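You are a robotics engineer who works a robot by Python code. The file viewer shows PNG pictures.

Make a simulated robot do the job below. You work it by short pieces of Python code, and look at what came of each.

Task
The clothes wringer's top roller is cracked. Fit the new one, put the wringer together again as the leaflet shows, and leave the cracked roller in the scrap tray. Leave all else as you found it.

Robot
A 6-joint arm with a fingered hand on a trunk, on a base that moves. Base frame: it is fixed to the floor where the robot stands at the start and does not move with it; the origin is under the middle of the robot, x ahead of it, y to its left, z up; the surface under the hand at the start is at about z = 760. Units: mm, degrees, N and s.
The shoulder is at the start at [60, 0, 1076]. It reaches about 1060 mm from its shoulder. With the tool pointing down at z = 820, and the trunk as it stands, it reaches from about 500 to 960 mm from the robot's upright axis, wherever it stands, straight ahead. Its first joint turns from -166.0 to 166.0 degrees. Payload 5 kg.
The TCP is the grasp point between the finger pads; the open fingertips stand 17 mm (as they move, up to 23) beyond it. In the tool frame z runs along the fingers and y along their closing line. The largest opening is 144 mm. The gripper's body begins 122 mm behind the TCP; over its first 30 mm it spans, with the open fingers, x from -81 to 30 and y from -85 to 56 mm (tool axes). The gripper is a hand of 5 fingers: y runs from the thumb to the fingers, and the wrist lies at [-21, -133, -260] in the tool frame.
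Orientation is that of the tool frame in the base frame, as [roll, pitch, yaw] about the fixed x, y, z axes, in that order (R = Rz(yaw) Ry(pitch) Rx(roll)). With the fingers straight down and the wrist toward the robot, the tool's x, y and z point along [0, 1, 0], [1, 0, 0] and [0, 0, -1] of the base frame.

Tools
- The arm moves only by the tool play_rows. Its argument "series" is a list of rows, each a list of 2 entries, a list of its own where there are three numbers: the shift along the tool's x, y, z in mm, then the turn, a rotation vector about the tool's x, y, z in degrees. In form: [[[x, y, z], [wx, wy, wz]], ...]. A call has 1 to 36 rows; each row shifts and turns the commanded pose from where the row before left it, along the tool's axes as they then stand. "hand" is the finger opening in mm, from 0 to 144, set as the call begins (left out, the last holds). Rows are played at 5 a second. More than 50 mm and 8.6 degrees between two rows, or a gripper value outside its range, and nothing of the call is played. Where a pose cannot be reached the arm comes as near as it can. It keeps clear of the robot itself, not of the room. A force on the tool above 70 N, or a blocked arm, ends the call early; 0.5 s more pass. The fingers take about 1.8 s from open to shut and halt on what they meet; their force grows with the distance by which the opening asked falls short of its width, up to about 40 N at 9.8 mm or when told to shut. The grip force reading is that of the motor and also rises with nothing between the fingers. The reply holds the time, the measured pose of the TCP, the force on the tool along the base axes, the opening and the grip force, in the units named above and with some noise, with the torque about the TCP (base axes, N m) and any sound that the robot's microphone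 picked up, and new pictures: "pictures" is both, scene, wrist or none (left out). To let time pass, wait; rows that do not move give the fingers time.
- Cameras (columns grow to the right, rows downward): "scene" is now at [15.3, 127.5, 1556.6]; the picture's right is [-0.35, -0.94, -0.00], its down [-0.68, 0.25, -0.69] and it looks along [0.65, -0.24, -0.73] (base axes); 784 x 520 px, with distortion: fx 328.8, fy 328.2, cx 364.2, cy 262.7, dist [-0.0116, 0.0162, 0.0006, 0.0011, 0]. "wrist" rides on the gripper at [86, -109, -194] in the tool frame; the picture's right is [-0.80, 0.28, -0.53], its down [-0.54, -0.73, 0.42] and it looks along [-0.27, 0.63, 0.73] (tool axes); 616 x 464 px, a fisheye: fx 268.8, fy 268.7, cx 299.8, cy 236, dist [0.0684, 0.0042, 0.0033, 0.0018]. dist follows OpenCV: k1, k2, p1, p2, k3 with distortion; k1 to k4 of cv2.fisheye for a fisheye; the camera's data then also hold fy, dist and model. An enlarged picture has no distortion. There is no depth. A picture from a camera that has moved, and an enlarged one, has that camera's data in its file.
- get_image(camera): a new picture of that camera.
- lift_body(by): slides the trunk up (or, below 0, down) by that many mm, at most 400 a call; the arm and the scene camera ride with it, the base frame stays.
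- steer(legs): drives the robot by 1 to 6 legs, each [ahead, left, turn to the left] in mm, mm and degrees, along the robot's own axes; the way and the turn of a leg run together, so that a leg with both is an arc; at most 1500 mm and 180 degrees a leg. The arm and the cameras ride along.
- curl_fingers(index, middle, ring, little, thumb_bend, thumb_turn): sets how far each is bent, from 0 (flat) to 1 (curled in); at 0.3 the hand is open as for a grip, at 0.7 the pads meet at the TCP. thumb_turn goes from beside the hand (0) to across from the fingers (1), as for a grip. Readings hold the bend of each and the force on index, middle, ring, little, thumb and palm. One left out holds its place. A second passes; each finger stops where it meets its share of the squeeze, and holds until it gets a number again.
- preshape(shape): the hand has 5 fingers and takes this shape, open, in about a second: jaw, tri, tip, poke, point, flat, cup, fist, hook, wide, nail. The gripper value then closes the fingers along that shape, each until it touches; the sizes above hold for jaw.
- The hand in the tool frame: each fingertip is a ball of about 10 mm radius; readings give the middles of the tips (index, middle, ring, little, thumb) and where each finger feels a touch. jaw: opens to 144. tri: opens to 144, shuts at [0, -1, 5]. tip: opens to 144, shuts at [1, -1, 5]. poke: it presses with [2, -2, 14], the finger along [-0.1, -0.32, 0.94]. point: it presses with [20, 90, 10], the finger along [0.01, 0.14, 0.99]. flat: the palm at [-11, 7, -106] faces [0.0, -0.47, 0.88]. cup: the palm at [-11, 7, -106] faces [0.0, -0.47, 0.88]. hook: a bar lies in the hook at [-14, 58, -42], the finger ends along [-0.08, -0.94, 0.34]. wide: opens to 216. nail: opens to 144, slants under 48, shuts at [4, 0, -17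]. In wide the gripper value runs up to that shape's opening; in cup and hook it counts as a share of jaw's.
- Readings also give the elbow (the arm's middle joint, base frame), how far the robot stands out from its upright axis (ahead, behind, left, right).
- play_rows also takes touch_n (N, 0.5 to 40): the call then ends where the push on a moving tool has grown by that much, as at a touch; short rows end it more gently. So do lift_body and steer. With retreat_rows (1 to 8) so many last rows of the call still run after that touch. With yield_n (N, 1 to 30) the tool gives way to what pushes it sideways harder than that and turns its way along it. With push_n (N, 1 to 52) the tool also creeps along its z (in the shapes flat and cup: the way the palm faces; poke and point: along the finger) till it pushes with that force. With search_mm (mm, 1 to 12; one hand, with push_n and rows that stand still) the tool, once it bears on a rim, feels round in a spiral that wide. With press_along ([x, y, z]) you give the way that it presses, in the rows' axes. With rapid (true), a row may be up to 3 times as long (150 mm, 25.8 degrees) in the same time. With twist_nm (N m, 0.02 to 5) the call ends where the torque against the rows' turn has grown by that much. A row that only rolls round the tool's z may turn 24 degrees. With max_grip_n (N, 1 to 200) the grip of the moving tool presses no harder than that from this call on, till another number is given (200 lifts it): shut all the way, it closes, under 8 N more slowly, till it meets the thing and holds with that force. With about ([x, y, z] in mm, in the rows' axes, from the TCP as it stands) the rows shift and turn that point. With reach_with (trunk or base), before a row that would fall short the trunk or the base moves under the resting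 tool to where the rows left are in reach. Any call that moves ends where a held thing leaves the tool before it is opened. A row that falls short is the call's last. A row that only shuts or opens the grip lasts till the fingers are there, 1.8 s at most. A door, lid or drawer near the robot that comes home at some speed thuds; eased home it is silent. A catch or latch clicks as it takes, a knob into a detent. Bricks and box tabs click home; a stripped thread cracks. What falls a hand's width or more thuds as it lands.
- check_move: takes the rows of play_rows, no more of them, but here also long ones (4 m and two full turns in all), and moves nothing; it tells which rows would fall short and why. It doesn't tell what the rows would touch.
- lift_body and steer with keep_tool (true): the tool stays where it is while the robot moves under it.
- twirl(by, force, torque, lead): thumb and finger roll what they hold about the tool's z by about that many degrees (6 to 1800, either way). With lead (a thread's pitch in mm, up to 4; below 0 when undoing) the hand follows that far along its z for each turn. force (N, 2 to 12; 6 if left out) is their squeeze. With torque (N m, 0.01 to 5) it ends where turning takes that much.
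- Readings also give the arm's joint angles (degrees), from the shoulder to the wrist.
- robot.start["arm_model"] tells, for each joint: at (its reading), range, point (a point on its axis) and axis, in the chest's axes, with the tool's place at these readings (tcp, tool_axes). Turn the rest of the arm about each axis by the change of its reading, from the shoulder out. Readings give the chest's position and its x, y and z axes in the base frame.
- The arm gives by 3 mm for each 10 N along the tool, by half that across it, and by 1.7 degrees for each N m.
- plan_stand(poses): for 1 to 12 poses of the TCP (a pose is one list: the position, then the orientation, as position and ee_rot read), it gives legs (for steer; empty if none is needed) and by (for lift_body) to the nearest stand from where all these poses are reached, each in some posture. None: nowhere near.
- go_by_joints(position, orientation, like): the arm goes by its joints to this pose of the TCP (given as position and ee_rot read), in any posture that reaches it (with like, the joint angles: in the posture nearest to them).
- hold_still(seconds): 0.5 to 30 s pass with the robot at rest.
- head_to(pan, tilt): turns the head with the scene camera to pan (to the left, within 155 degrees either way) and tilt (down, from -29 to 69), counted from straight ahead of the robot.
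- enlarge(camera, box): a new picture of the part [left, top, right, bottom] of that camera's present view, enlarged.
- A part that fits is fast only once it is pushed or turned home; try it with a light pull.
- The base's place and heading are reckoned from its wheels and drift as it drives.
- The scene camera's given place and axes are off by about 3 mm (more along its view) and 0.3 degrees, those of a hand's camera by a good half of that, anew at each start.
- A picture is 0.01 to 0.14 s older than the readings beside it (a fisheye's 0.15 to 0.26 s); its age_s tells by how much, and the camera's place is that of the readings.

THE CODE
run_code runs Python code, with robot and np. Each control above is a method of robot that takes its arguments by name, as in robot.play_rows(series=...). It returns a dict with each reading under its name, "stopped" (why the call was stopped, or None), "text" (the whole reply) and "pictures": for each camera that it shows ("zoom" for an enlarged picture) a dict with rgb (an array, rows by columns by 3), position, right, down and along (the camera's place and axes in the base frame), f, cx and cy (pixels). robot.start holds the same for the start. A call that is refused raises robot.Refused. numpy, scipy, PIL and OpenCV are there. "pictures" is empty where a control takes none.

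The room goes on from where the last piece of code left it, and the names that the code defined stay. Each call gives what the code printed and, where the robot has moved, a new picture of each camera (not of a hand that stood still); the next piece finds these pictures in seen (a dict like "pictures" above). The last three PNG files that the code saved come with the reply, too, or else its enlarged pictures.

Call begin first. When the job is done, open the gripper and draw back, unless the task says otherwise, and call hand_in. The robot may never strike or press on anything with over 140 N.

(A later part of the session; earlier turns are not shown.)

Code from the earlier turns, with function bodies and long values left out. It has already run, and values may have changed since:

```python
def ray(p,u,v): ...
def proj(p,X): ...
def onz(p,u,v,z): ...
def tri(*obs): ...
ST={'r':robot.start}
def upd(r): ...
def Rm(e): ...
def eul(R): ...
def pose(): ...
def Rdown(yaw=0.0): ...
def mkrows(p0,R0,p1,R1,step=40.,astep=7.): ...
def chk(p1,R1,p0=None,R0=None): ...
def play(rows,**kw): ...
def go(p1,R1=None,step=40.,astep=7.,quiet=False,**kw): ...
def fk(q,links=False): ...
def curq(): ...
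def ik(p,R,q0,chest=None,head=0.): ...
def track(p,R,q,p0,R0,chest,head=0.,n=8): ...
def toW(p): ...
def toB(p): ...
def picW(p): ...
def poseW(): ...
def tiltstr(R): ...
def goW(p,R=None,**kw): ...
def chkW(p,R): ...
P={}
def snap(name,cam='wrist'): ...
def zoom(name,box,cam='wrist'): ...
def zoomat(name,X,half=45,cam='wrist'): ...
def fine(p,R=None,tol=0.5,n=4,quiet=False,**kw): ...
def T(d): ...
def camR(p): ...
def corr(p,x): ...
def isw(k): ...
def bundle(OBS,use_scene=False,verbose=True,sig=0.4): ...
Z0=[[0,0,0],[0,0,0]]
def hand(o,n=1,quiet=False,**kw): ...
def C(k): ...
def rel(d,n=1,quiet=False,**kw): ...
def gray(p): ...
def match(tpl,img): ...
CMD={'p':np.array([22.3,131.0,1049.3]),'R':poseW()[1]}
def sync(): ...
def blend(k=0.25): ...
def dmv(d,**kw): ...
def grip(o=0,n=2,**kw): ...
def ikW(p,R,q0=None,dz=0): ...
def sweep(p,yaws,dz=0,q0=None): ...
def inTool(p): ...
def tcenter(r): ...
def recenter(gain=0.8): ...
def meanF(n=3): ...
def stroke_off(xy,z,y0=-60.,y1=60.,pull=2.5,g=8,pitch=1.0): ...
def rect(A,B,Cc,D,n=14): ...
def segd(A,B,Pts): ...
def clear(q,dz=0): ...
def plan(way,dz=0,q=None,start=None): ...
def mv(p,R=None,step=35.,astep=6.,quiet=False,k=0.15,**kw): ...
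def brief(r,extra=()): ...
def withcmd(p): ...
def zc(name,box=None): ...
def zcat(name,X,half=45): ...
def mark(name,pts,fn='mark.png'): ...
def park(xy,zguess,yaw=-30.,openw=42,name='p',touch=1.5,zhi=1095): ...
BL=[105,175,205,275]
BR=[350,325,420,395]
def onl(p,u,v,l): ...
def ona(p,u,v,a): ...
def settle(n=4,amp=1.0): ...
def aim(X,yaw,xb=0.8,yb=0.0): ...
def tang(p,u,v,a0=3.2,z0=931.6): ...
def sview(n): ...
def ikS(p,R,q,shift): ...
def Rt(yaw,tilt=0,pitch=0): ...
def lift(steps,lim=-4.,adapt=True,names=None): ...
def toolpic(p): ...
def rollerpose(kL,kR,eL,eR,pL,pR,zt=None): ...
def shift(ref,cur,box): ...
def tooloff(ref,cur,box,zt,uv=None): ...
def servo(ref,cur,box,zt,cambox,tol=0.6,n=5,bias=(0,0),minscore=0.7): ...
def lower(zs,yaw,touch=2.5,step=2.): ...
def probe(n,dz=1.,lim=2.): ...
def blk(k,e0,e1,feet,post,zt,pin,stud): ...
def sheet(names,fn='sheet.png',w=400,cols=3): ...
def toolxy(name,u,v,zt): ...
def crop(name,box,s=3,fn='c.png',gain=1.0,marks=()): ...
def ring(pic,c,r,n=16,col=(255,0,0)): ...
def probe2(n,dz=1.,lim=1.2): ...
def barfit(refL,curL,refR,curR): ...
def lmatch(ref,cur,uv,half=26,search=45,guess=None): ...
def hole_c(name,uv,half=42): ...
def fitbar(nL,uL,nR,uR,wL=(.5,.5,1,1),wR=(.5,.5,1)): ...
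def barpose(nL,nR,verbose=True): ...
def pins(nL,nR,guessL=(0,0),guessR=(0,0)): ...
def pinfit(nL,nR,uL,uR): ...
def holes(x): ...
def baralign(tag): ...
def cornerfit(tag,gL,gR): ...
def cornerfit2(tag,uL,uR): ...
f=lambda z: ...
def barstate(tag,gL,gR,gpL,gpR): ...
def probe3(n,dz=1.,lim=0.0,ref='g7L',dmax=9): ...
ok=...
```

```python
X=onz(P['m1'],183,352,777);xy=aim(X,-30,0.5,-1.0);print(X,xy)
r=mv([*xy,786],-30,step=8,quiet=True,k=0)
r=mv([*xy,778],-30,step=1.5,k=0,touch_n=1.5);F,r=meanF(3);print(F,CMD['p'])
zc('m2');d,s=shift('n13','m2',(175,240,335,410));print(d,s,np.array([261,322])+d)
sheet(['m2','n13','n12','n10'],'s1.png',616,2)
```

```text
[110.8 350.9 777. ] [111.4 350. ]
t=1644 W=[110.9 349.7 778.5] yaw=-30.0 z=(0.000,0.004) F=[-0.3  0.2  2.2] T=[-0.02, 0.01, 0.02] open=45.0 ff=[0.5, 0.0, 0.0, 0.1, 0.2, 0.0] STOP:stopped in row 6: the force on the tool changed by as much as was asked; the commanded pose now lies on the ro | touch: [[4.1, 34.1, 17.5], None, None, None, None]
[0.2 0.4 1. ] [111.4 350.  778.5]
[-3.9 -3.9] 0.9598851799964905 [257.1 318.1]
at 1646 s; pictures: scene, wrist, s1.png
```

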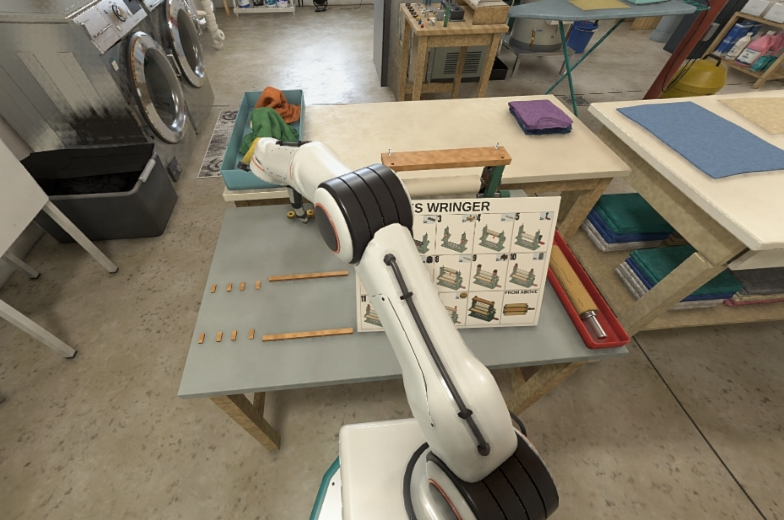

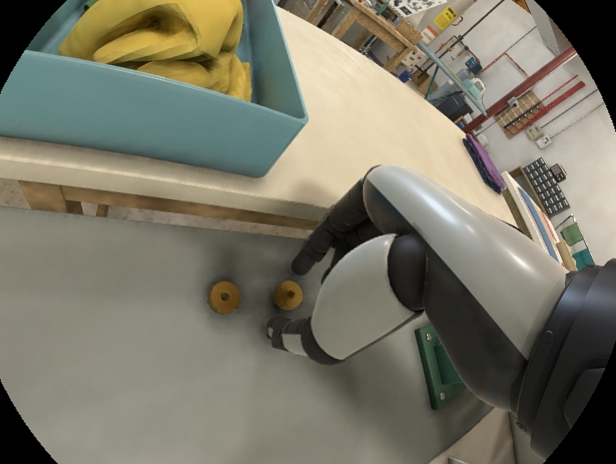

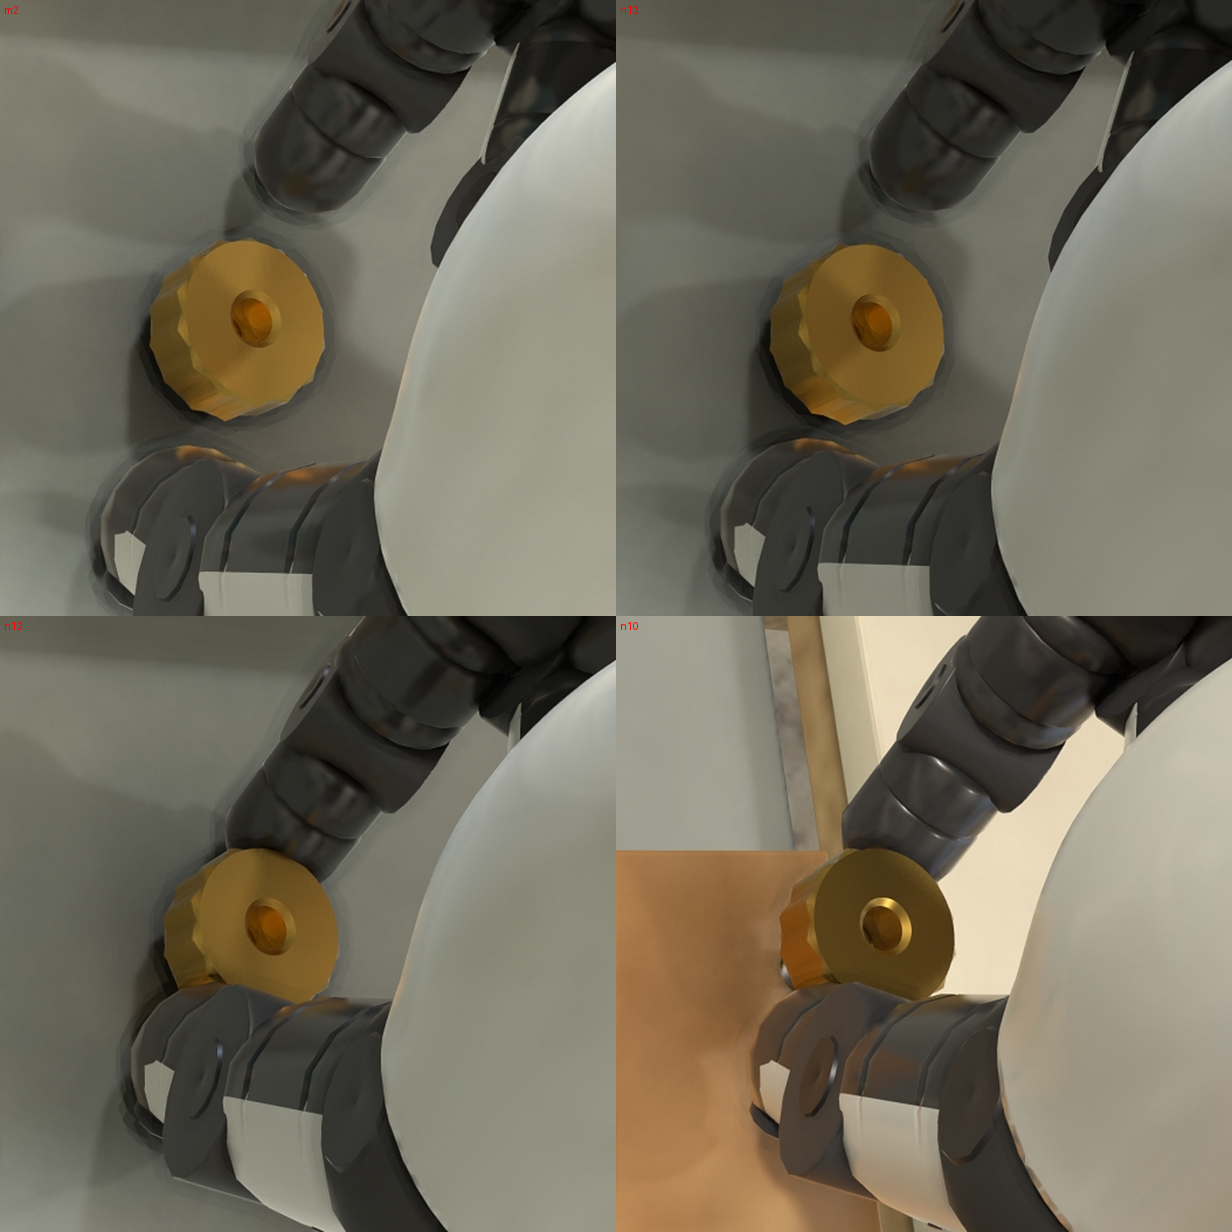

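```python
o=toolxy('m2',257,318,0.6);print(o)
mv(CMD['p']+(CMD['R']@[o[0]-0.6,o[1]+1.0,0])*[1,1,0]+[0,0,0.5],k=0,quiet=True);F,r=meanF(3);print(F,r.get('touch'))
zc('m2b');d,s=shift('m2','m2b',(175,240,335,410));o=toolxy('m2b',257+d[0],318+d[1],1.0);print(d,s,o)
assert abs(o[0]-0.6)<1.0
r=grip(0,2,max_grip_n=5);r=grip(0,2,max_grip_n=8)
zc('m3')
lift([2,4,8],adapt=False)
zc('m4');sheet(['m2b','m3','m4','n10'],'s1.png',616,2)
```

```text
[ 1.8 -2.   0.6]
[ 0.2  0.  -0. ] None
[11.9 -1.9] 0.8950018286705017 [-0.1 -0.5  1. ]
t=1649 W=[110.9 351.1 778.7] yaw=-30.0 z=(-0.001,0.005) F=[ 0.2 -0.4 -1.1] T=[0.0, 0.0, 0.0] open=21.7 ff=[4.7, 0.0, 0.0, 0.0, 4.9, 0.0] | mean force: [0.16, -0.02, 0.03] | touch: [[0.8, 13.4, 4.9], None, None, None, [-0.1, -11.3, 5.3]]
   tips [1.0, 21.0, 6.4] [-1.0, -19.8, 3.7]
t=1650 W=[110.9 351.1 778.8] yaw=-30.0 z=(-0.001,0.005) F=[-0.3 -0.6 -0.1] T=[-0.02, 0.04, -0.02] open=20.4 ff=[7.6, 0.0, 0.1, 0.0, 7.4, 0.0] | mean force: [0.02, 0.06, 0.25] | touch: [[1.5, 11.7, 4.5], None, None, None, [0.4, -11.7, 3.5]]
   tips [0.9, 20.6, 4.8] [0.6, -20.9, 3.6]
[111.2 351.5 781. ] [110.6 350.5 781.3] [ 0.3  0.  -0.3] [0.02, 0.0, -0.01] 21.1 [7.6, 0.1, 0.0, 0.0, 7.6, 0.0] [[0.9, 13.4, 5.6], None, None, None, [0.2, -11.7, 4.0]]
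[111.2 351.5 785. ] [111.6 350.1 785.3] [ 0.2  0.2 -0.6] [-0.01, 0.04, -0.01] 21.1 [7.6, 0.0, 0.1, 0.0, 7.6, 0.0] [[0.9, 13.3, 5.4], None, None, None, [-0.2, -11.8, 4.6]]
[111.2 351.5 793. ] [111.4 351.8 793.9] [ 0.1  0.  -0.5] [-0.01, 0.01, 0.01] 21.1 [7.6, 0.0, 0.0, 0.0, 7.6, 0.0] [[0.4, 13.3, 4.8], None, None, None, [-0.1, -10.5, 3.1]]
at 1654 s; pictures: scene, wrist, s1.png
```

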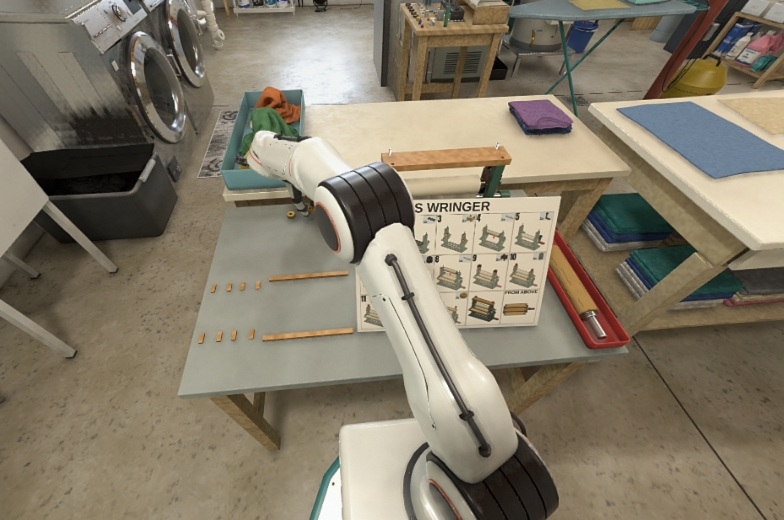

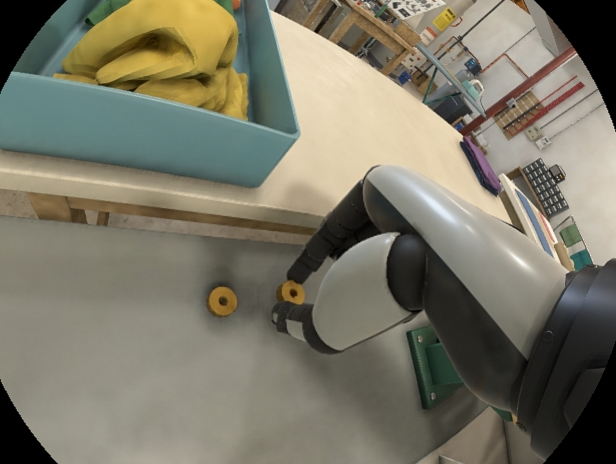

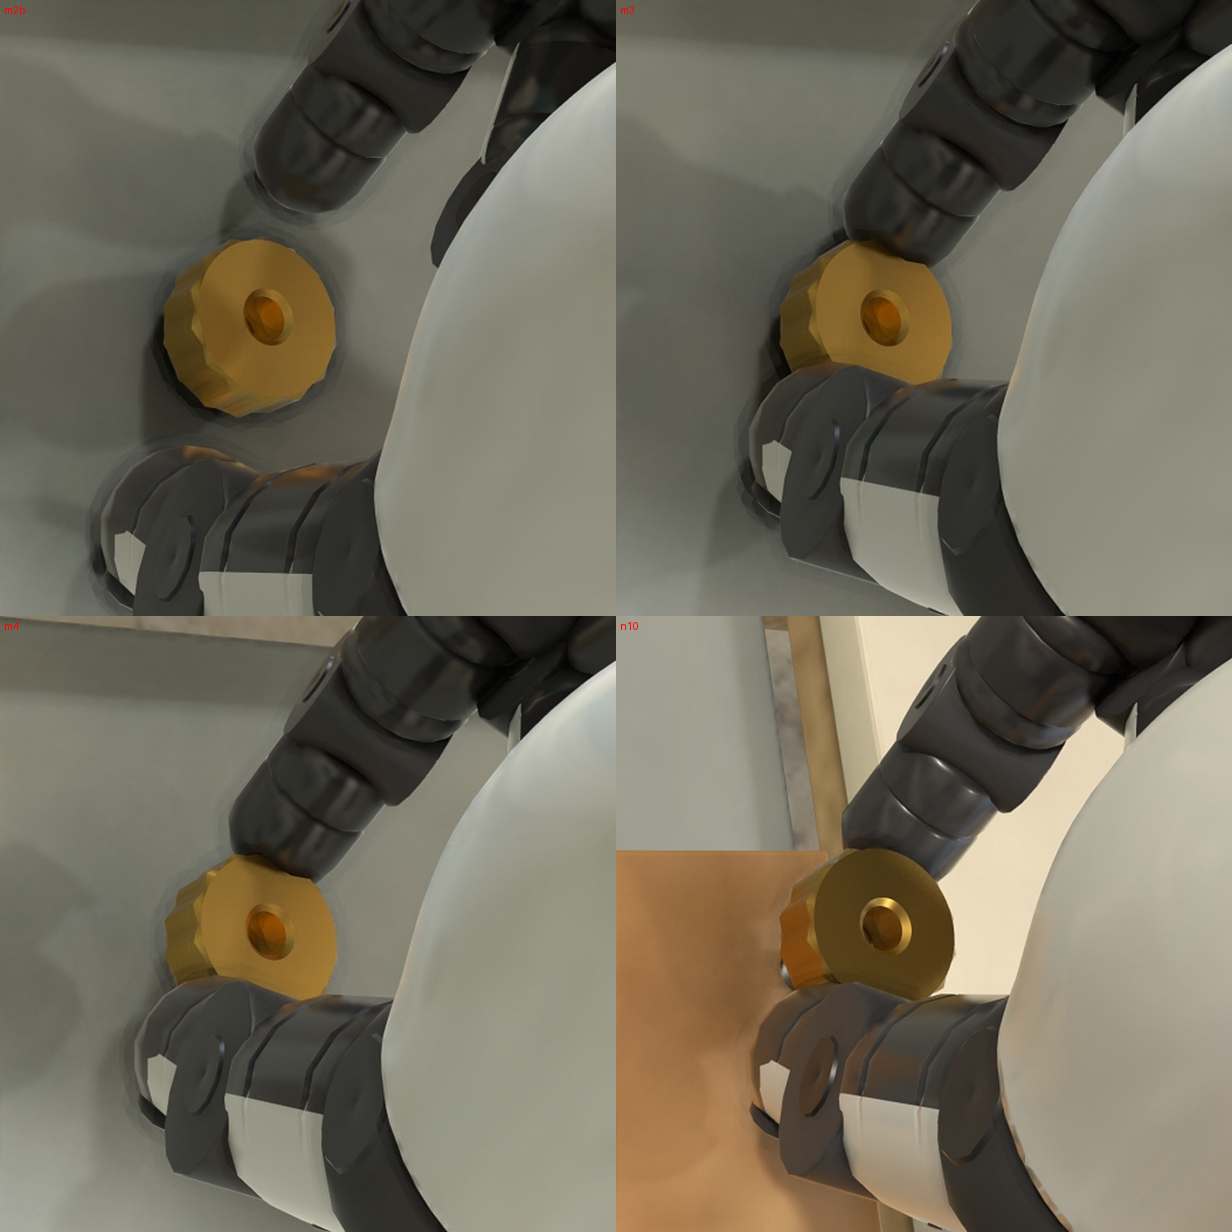

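```python
r=upd(robot.play_rows(series=[Z0]*12));zc('m4b');d,s=shift('m4','m4b',(225,275,315,355));print(d,s,r['opening'],r.get('touch'))
assert np.linalg.norm(d)<3
r=mv([111,351,860],-30,step=20,quiet=True)
r=mv([80,340,1085],-30,step=25,quiet=True)
plan([((23,200,1085),20),((23,131.5,1080),60),((23,131.5,1036),60),((23,131.5,1036),-60)])
r=mv([23,200,1085],20,step=25,quiet=True)
r=mv([23.5,131.3,1082],60,step=25);settle()
zc('m5');zc('m6',[215,265,315,365]);print(shift('m4','m5',(225,275,315,355)),ST['r'].get('touch'))
sheet(['m5','m6'],'s1.png',616,2)
```

```text
[-0.  0.] 0.9983604550361633 21.1 [[0.2, 12.7, 4.1], None, None, None, [0.4, -10.8, 4.8]]
[  23.  200. 1085.] yaw=20.0 [ -3.5  13.6  77.1  -5.1  63.3 -37.4] err 0.0 minJ6 62 {'leaf': (136, 'thumb'), 'wr': (73, 'thumb'), 'bin': (293, 'palm')}
[  23.   131.5 1080. ] yaw=60.0 [   9.2   28.3   57.3    5.    97.4 -100. ] err 0.0 minJ6 71 {'leaf': (140, 'thumb'), 'wr': (68, 'thumb'), 'bin': (357, 'palm')}
[  23.   131.5 1036. ] yaw=60.0 [   9.2   27.2   65.     8.8   90.2 -100.9] err 0.0 minJ6 90 {'leaf': (134, 'thumb'), 'wr': (27, 'thumb'), 'bin': (348, 'palm')}
[  23.   131.5 1036. ] yaw=-60.0 [-13.4  21.9  72.8 -63.5  91.2  52.5] err 0.0 minJ6 52 {'leaf': (109, 'thumb'), 'wr': (21, 'thumb'), 'bin': (344, 'thumb')}
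t=1664 W=[  21.3  128.  1081.1] yaw=59.7 z=(-0.003,0.006) F=[-0.1  0.7 -1.4] T=[0.01, 0.03, -0.04] open=21.1 ff=[7.4, 0.0, 0.0, 0.1, 7.6, 0.0] | touch: [[1.4, 12.7, 4.7], None, None, None, [0.0, -10.9, 4.1]]
  settle [-1.9 -2.2 -0.7] [-0.18, 0.35, 0.3]
(array([-225.,  251.]), 0.6413922905921936) [[1.2, 11.8, 4.9], None, None, None, [0.2, -12.0, 3.9]]
at 1667 s; pictures: scene, wrist, s1.png
```

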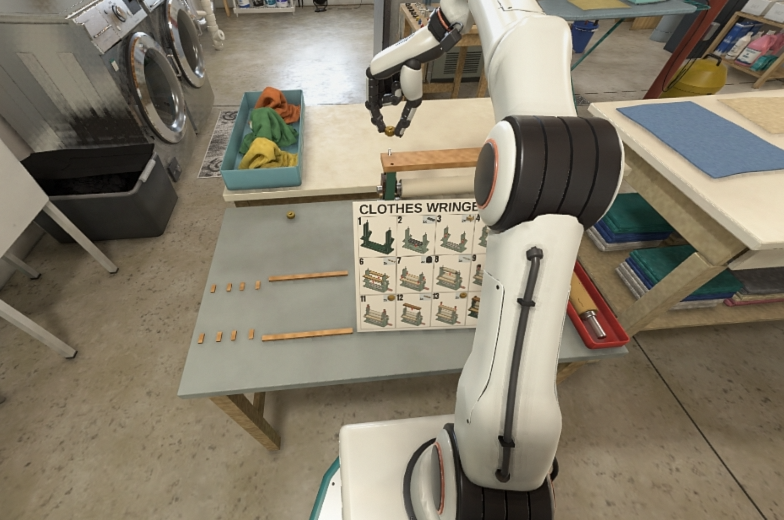

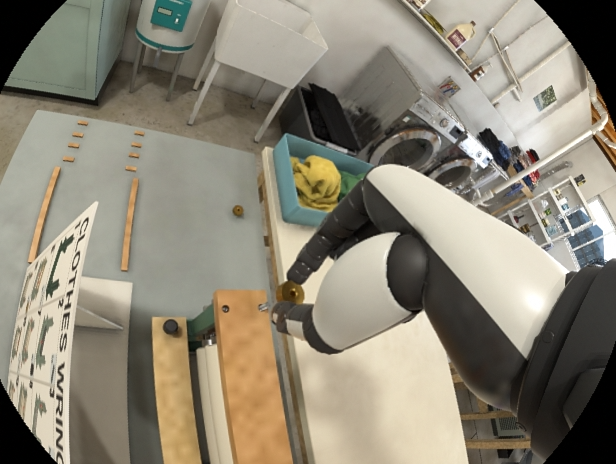

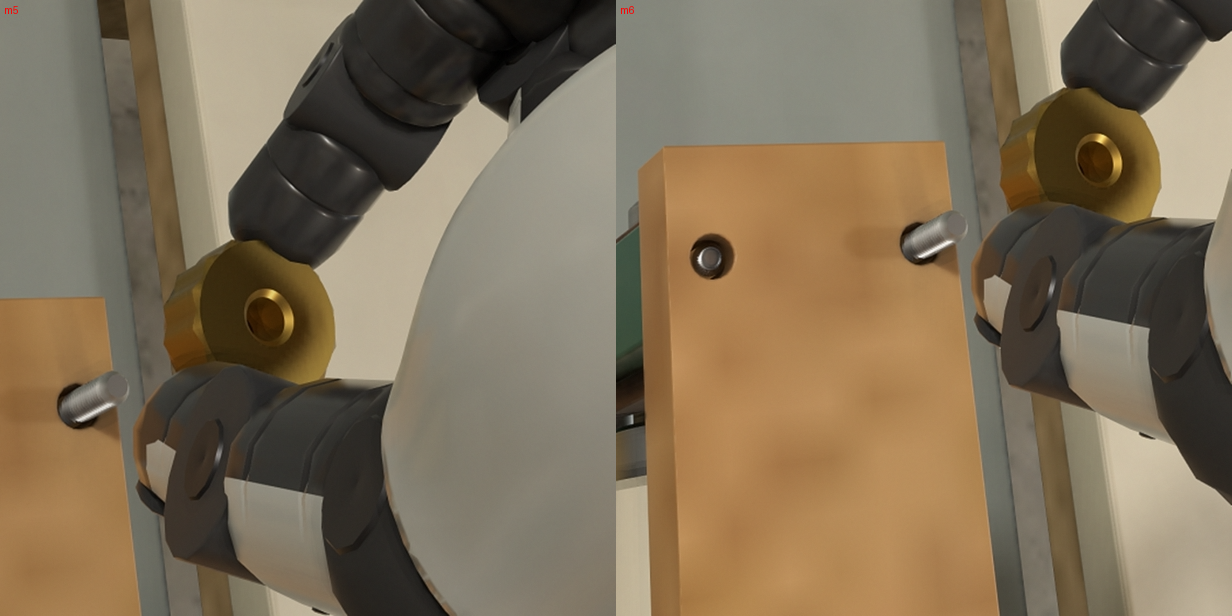

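```python
S=onz(P['m5'],117,385,1030.5);print(S,onz(P['m6'],341,225,1030.5),'pin',onz(P['m6'],93,257,1013),'corner',onz(P['m6'],328,142,1017),onz(P['m6'],47,147,1017))
nut=toolxy('m5',270,315,2.3);print('nut',nut)
xy=S[:2]-(Rdown(60)@[nut[0],nut[1],0])[:2];print(xy)
r=mv([*xy,1066],60,step=6,quiet=True,k=0)
r=mv([*xy,1054],60,step=3,k=0,touch_n=2);hand(0,2,quiet=True)
zc('m7');zc('m8',[215,265,315,365]);zoom('sm8',[370,130,415,165],'scene')
sheet(['m7','m8'],'s1.png',616,2);sheet(['sm8'],'s2.png',784,1)
```

```text
[  23.1  131.9 1030.5] [  23.2  131.6 1030.5] pin [ -17.2  131.4 1013. ] corner [  29.3  150.9 1017. ] [ -26.1  150.2 1017. ]
nut [-0.8  0.5  2.3]
[ 22.2 131.8]
t=1669 W=[  24.4  132.7 1053.4] yaw=60.1 z=(0.005,0.001) F=[-0.3  0.  -0.4] T=[0.01, 0.02, -0.02] open=20.8 ff=[7.0, 0.0, 0.1, 0.1, 7.1, 0.0] | touch: [[1.4, 12.3, 4.4], None, None, None, [0.0, -11.9, 3.6]]
at 1670 s; pictures: scene, wrist, s1.png, s2.png
```

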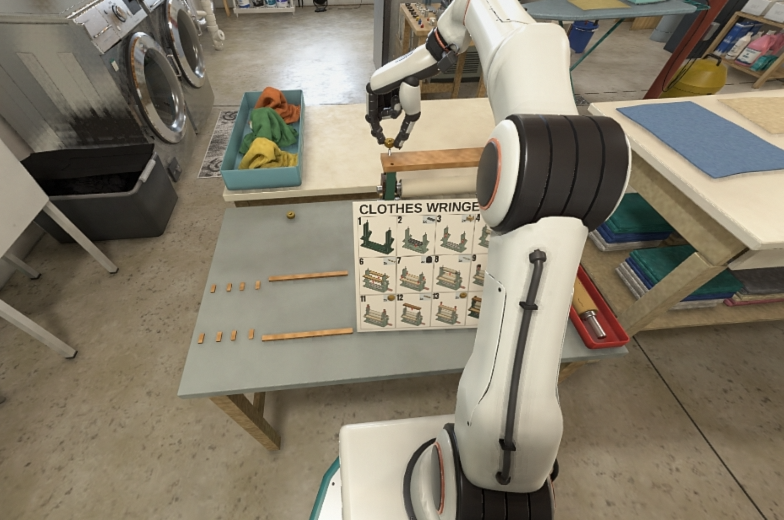

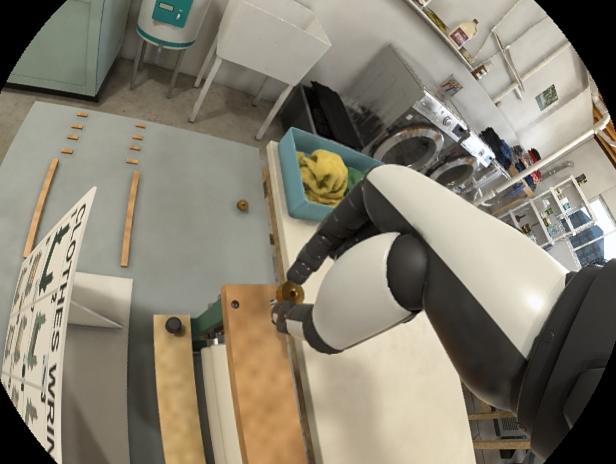

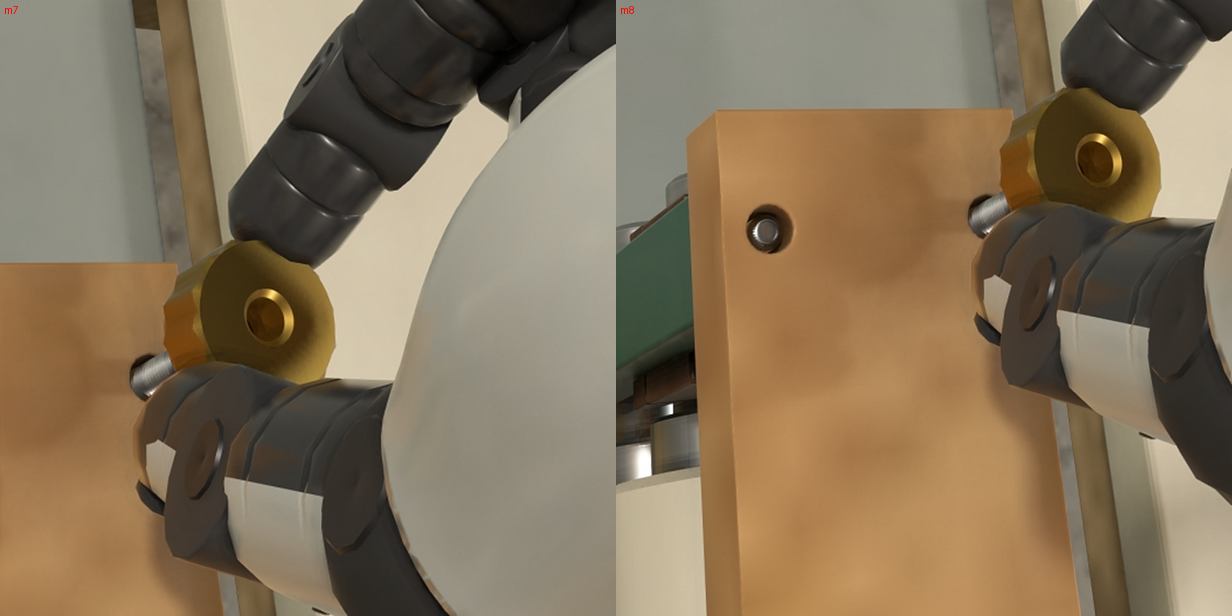

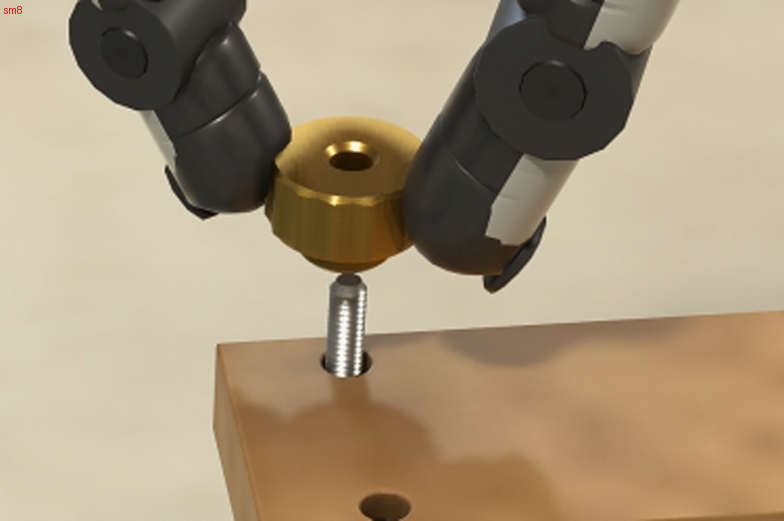

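```python
pin=onz(P['m8'],149,231,1013);c=onz(P['m8'],101,110,1017);c2=onz(P['m8'],395,109,1017);print(pin,c,c2)
e=pin-np.array([-17.2,131.4,1013]);print(e)
dmv([*np.clip(e[:2]*0.8,-1.5,1.5),0],k=0,quiet=True)
ok=probe2(8,lim=0.8)
zc('m9');zoom('sm9',[370,130,415,165],'scene')
sheet(['m9'],'s1.png',616,2);sheet(['sm9'],'s2.png',784,1)
```

```text
[ -18.2  130.7 1013. ] [ -26.7  149.7 1017. ] [  28.2  150.3 1017. ]
[-1.  -0.7  0. ]
[  21.4  131.2 1053. ] [  22.5  131.9 1053.4] [-0.1 -0.2 -0.6] 20.8 7.0 6.9 [ 0.5 -0.2  4.8]
[  21.4  131.2 1052. ] [  22.5  131.2 1052.5] [ 0.1 -0.1 -0.4] 20.8 7.0 7.1 [ 0.7 -0.2  4.6]
[  21.4  131.2 1051. ] [  21.4  130.6 1051.9] [ 0.2  0.1 -0.4] 20.8 7.0 7.0 [ 0.3 -0.2  4.7]
[  21.4  131.2 1050. ] [  23.   132.2 1049.9] [ 0.1  0.2 -0.4] 20.8 7.0 6.9 [0.7 0.1 4.6]
[  21.4  131.2 1049. ] [  22.4  130.9 1050.9] [-0.2 -0.2 -0.6] 20.8 7.0 6.9 [ 0.6 -0.2  4.5]
[  21.4  131.2 1048. ] [  21.7  131.7 1049.3] [ 0.  -0.2 -0.7] 20.8 7.1 6.9 [1.1 0.4 4.5]
[  21.4  131.2 1047. ] [  21.7  131.7 1049.3] [ 0.1  0.1 -0.4] 20.8 7.1 7.1 [ 0.4 -0.1  4.8]
[  21.4  131.2 1046. ] [  23.   131.2 1049. ] [-0.1 -0.1 -0.6] 20.8 7.1 7.0 [ 0.7 -0.1  3.9]
at 1680 s; pictures: scene, wrist, s1.png, s2.png
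```

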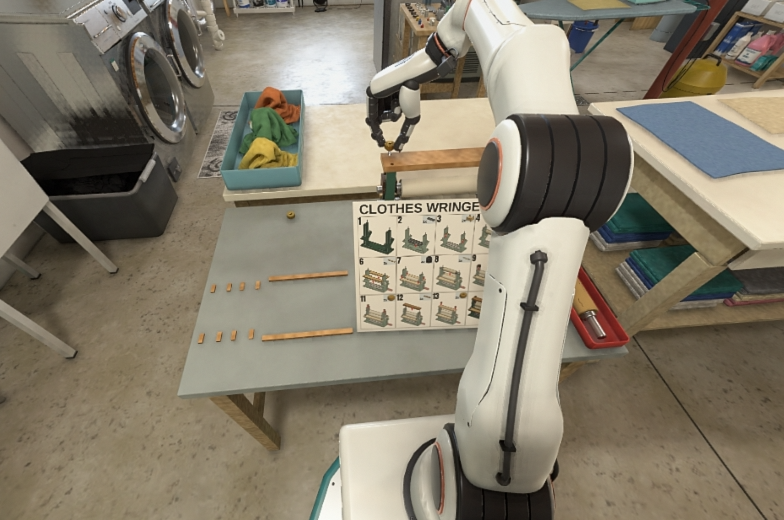

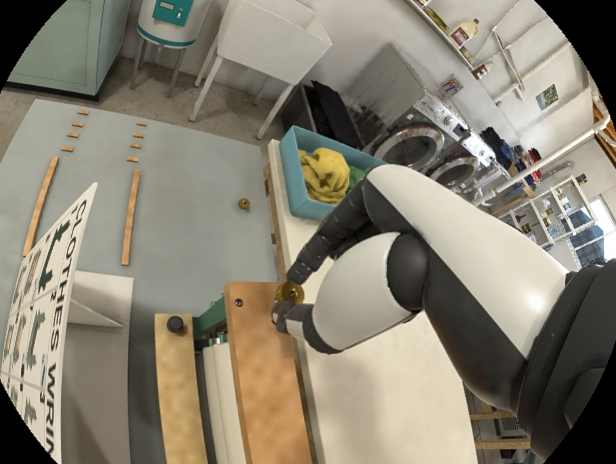

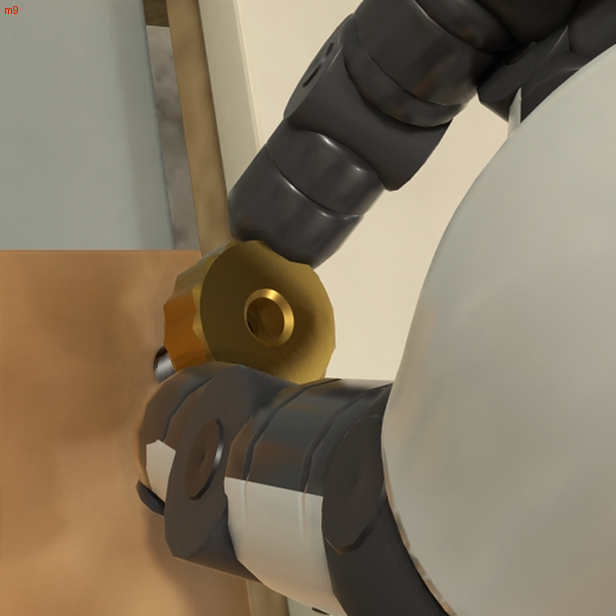

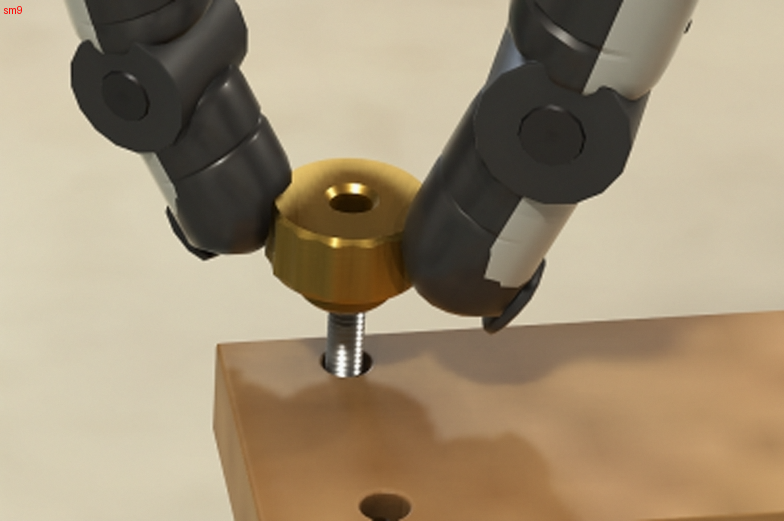

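```python
ok=probe2(10,lim=1.0)
zc('m10');zoom('sm10',[370,130,415,165],'scene')
sheet(['m10'],'s1.png',616,2);sheet(['sm10'],'s2.png',784,1)
```

```text
[  21.4  131.2 1045. ] [  23.4  132.1 1045.8] [-0.  -0.1 -0.7] 20.8 6.8 7.1 [ 0.1 -0.5  5.2]
[  21.4  131.2 1044. ] [  22.2  132.4 1045.9] [-0.5 -0.7 -0. ] 20.8 6.6 7.4 [ 0.3 -0.2  4.7]
[  21.4  131.2 1043. ] [  23.6  133.8 1043.8] [-0.6 -1.2 -0.4] 20.8 6.3 7.6 [ 0.8 -0.1  4.2]
[  21.2  130.9 1042. ] [  22.5  131.4 1043.3] [ 0.2  0.2 -0.6] 20.8 7.0 6.9 [0.3 0.  4.6]
[  21.2  130.9 1041. ] [  21.9  131.3 1041.7] [ 0.3 -0.2 -0.4] 20.8 6.9 7.0 [ 0.2 -0.2  4. ]
[  21.2  130.9 1040. ] [  22.2  130.5 1040.5] [ 0.6  0.1 -0.4] 20.8 7.5 6.8 [-0.1 -0.1  4.7]
[  21.2  130.9 1039. ] [  21.7  131.5 1039.6] [ 3.  -0.3 -0.2] 20.8 7.7 6.4 [0.4 1.  4.5]
[  21.9  130.8 1038. ] [  22.   131.7 1039.2] [ 0.5 -0.9  1.9] 20.9 7.1 7.7 [ 0.9 -0.2  5. ]
at 1690 s; pictures: scene, wrist, s1.png, s2.png
```

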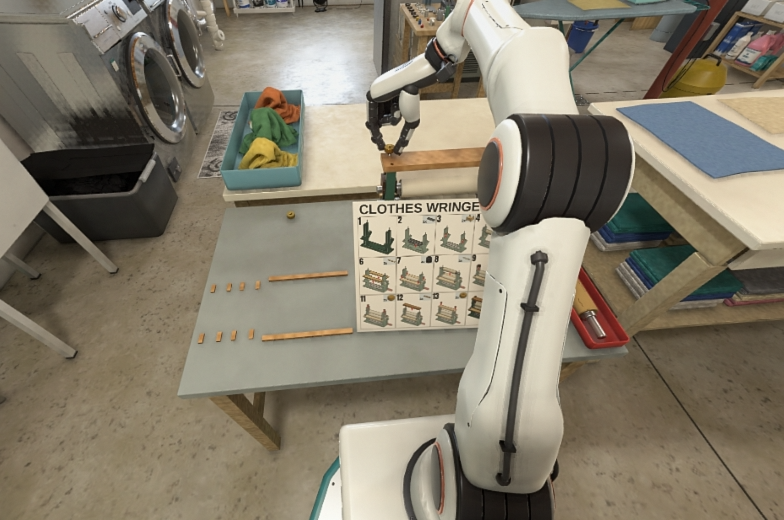

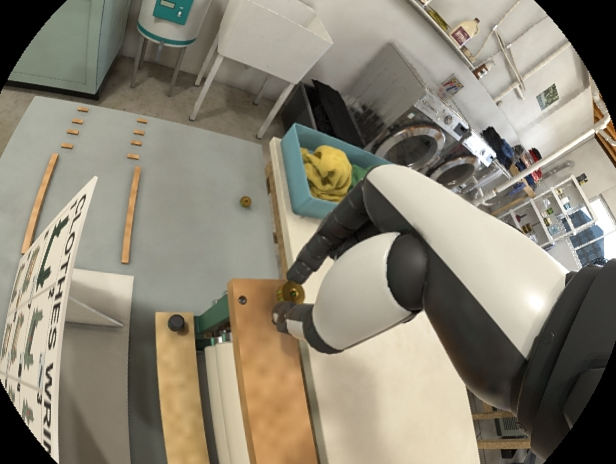

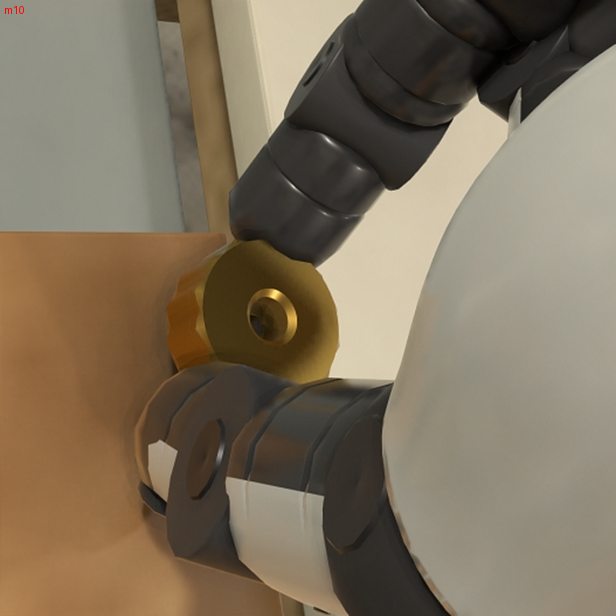

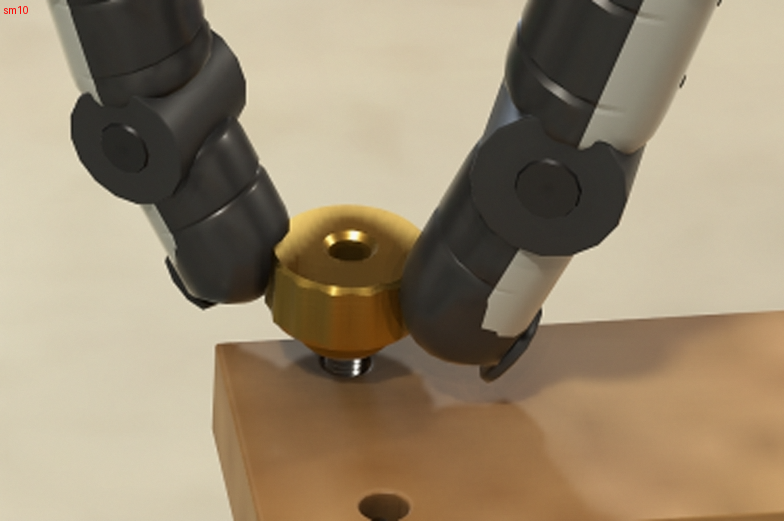

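```python
def turn_to(y1,dz=0.,seg=30.,lat=1.5,verbose=True,twist=None):
    y0=YAW['y'];n=int(np.ceil(abs(y1-y0)/seg));out=[]
    for i in range(1,n+1):
        y=y0+(y1-y0)*i/n;kw={} if twist is None else dict(twist_nm=twist)
        r=mv(CMD['p']+[0,0,dz/n],y,astep=7.6,quiet=True,k=0,**kw);YAW['y']=y
        if r['stopped']:
            brief(r);return False,r
        F,r=meanF(2);c=tcenter(r);out.append((y,F,r['wrist_torque'][2]))
        if verbose: print('  yaw %.0f'%y,CMD['p'],poseW()[0],'F',F,'Tz %.2f'%r['wrist_torque'][2],'open',r['opening'],r['finger forces'][0],r['finger forces'][4],c)
        if np.linalg.norm(F[:2])>lat: dmv([*np.clip(F[:2]*0.25,-0.9,0.9),0],k=0,quiet=True)
    return True,r
YAW={'y':60.}
ok,r=turn_to(-60,dz=-0.4)
zc('m11');zoom('sm11',[370,130,415,165],'scene')
sheet(['m11'],'s1.png',616,2);sheet(['sm11'],'s2.png',784,1)
```

```text
yaw 30 [  21.9  130.8 1037.9] [  22.3  130.7 1038.4] F [-0.8 -0.3  2.6] Tz -0.02 open 21.1 7.2 8.0 [-0.   1.   4.7]
  yaw 0 [  21.9  130.8 1037.8] [  22.6  131.  1038.5] F [-0.5  0.8  0.8] Tz 0.01 open 21.1 7.1 7.5 [-0.1  1.   4.3]
  yaw -30 [  21.9  130.8 1037.7] [  23.   131.5 1038.5] F [-0.3  1.9 -0.1] Tz -0.01 open 21.1 6.6 7.6 [0.6 0.7 4.8]
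  yaw -60 [  21.9  131.3 1037.6] [  23.   132.  1038.2] F [0.9 0.1 2.2] Tz -0.02 open 21.1 8.3 7.5 [0.7 1.1 4.2]
at 1697 s; pictures: scene, wrist, s1.png, s2.png
```

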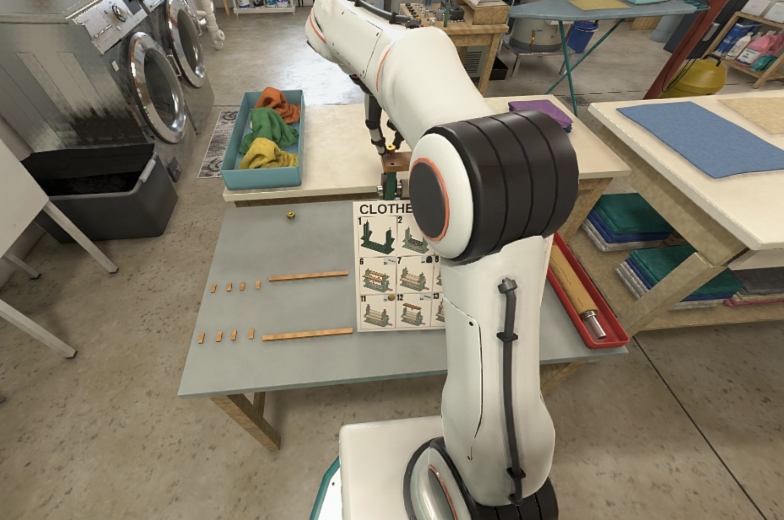

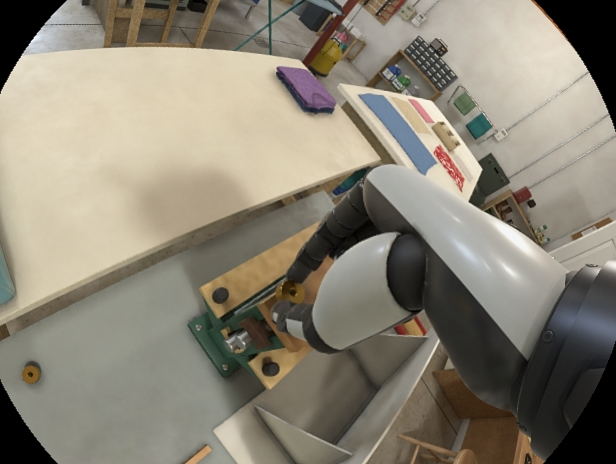

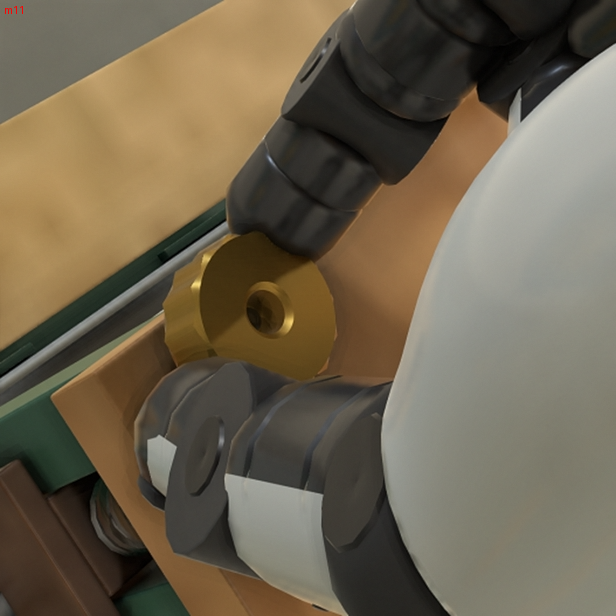

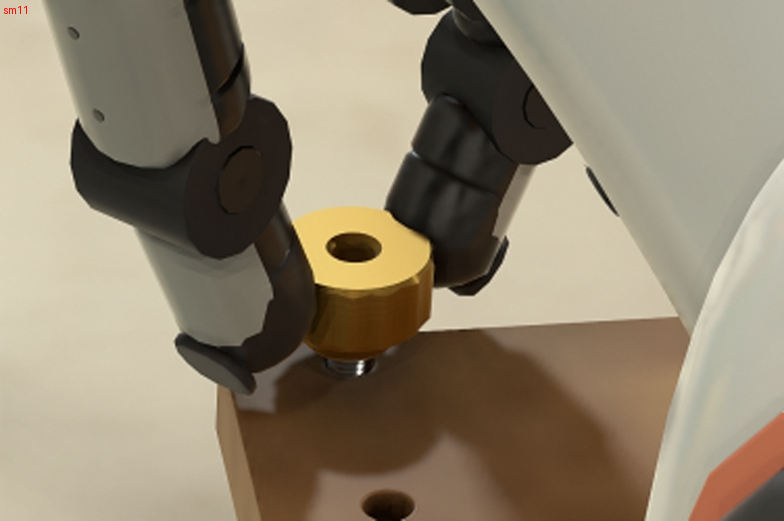

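```python
def nut_h(name,ref,nbox,bbox,cambox):
    zoom(name,cambox,'scene')
    g0=gray(P[ref]);g1=gray(P[name])
    def lm(box,s=30):
        x0,y0,x1,y1=box;X0,Y0=max(x0-s,0),max(y0-s,0);o,sc=match(g0[y0:y1,x0:x1],g1[Y0:y1+s,X0:x1+s]);return o+[X0-x0,Y0-y0],sc
    a,s1=lm(nbox);b,s2=lm(bbox);return a-b,round(s1,2),round(s2,2)
XYL={60:np.array([21.7,130.9]),-60:np.array([21.9,131.3])}
def stroke_on(XY,z,y0,y1,g=8,press=0.6,twist=None,meas=None,verbose=False):
    hand(38,2,quiet=True)
    mv([*XY[y0],z],y0,astep=8.4,quiet=True,k=0);YAW['y']=y0
    if meas: hand(38,1,quiet=True);print('   height px',meas())
    r=upd(robot.play_rows(series=[Z0]*2,hand=0,max_grip_n=g));F,r=meanF(2);c=tcenter(r)
    print('grip z=%.1f'%z,poseW()[0],'F',F,'open',r['opening'],r['finger forces'][0],r['finger forces'][4],r.get('touch'))
    if c is None or r['opening']<16: return False,r
    if np.linalg.norm(F[:2])>1.2: dmv([*np.clip(F[:2]*0.25,-0.9,0.9),0],k=0,quiet=True);XY[y0]=CMD['p'][:2].copy()
    dmv([0,0,-press],k=0,quiet=True)
    ok,r=turn_to(y1,dz=-abs(y1-y0)/360,seg=40.,twist=twist,verbose=True)
    return ok,r
CBL=[370,130,415,165]
hand(38,2);mv([*XYL[60],1037],60,astep=8.4,quiet=True,k=0);YAW['y']=60.;hand(38,1,quiet=True)
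zoom('hL0',CBL,'scene');zc('m12')
measL=lambda: nut_h('hL','hL0',(315,222,390,272),(345,485,425,519),CBL)
print(nut_h('hL','sm10',(315,222,390,272),(345,485,425,519),CBL))
for i in range(3):
    ok,r=stroke_on(XYL,1037.0-0.33*i,60,-60,meas=measL)
    if not ok: break
sheet(['m12'],'s1.png',616,2);sheet(['hL0','hL'],'s2.png',784,1)
```

```text
t=1698 W=[  22.7  132.3 1038.3] yaw=-59.8 z=(0.003,-0.005) F=[ 0.8 -0.3  0.4] T=[-0.03, -0.03, 0.03] open=37.7 ff=[0.1, 0.0, 0.1, 0.0, 0.1, 0.0] | mean force: [0.52, -0.14, 0.55] | fingertips: [[0.0, 28.8, 6.2], [-12.3, -4.4, -68.1], [-34.8, -9.7, -78.2], [-51.4, -11.5, -88.0], [-0.8, -29.8, 4.3]]
(array([-0.2,  1.9]), 0.94, 1.0)
   height px (array([-0.,  0.]), 1.0, 1.0)
grip z=1037.0 [  22.7  132.2 1039.5] F [ 0.1  1.1 -0. ] open 22.7 7.2 6.6 [[-2.6, 11.0, 5.7], None, None, None, [-0.6, -13.4, 3.5]]
  yaw 20 [  21.7  130.9 1036.3] [  23.5  131.6 1039.2] F [1.6 0.7 2.1] Tz 0.01 open 23.5 8.2 6.1 [-0.7 -0.9  4. ]
  yaw -20 [  22.1  131.1 1036.2] [  24.9  131.9 1038. ] F [ 0.8 -0.4  0.6] Tz 0.03 open 23.6 7.5 6.7 [-0.7 -0.7  4.2]
  yaw -60 [  22.1  131.1 1036.1] [  24.9  131.8 1037.5] F [ 3.2 -2.2  2.3] Tz 0.00 open 23.6 9.4 5.5 [0.3 0.3 4.8]
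   height px (array([-0.1,  2. ]), 0.99, 1.0)
grip z=1036.7 [  22.2  132.3 1036.3] F [0.3 0.9 0.1] open 19.6 7.9 6.8 [[-0.2, 13.0, 6.3], None, None, None, [-2.2, -13.4, 4.4]]
  yaw 20 [  21.7  130.9 1036. ] [  22.9  132.2 1036.6] F [0.4 0.7 0. ] Tz 0.02 open 21.9 3.7 2.8 [0.4 0.3 4.5]
  yaw -20 [  21.7  130.9 1035.8] [  23.1  132.8 1036.4] F [2.5 1.5 0.1] Tz 0.00 open 18.3 8.7 6.0 [0.8 1.2 4.8]
  yaw -60 [  22.3  131.3 1035.7] [  23.5  133.7 1038.9] F [ 3.8 -1.9 -0.1] Tz 0.05 open 17.9 9.4 5.4 [0.5 0.7 5.2]
   height px (array([-0.3,  3.7]), 0.98, 1.0)
grip z=1036.3 [  21.7  132.7 1038.2] F [-0.9 -1.  -0.1] open 17.6 7.3 8.4 [[-2.0, 12.1, 5.9], None, None, None, [-1.9, -13.4, 3.5]]
  yaw 20 [  21.5  130.7 1035.6] [  22.   132.9 1037. ] F [0.1 4.7 0.4] Tz -0.01 open 20.8 9.6 8.2 [-0.6  0.4  4.4]
  yaw -20 [  21.5  131.6 1035.5] [  23.3  133.5 1035.2] F [ 4.   3.7 -0.1] Tz 0.03 open 21.3 10.5 6.7 [-1.6  0.6  5.2]
  yaw -60 [  22.4  132.5 1035.4] [  24.8  134.1 1036.1] F [ 5.1 -0.2 -0.1] Tz 0.07 open 20.5 9.9 6.6 [-1.6  0.5  4.4]
at 1745 s; pictures: scene, wrist, s1.png, s2.png
```

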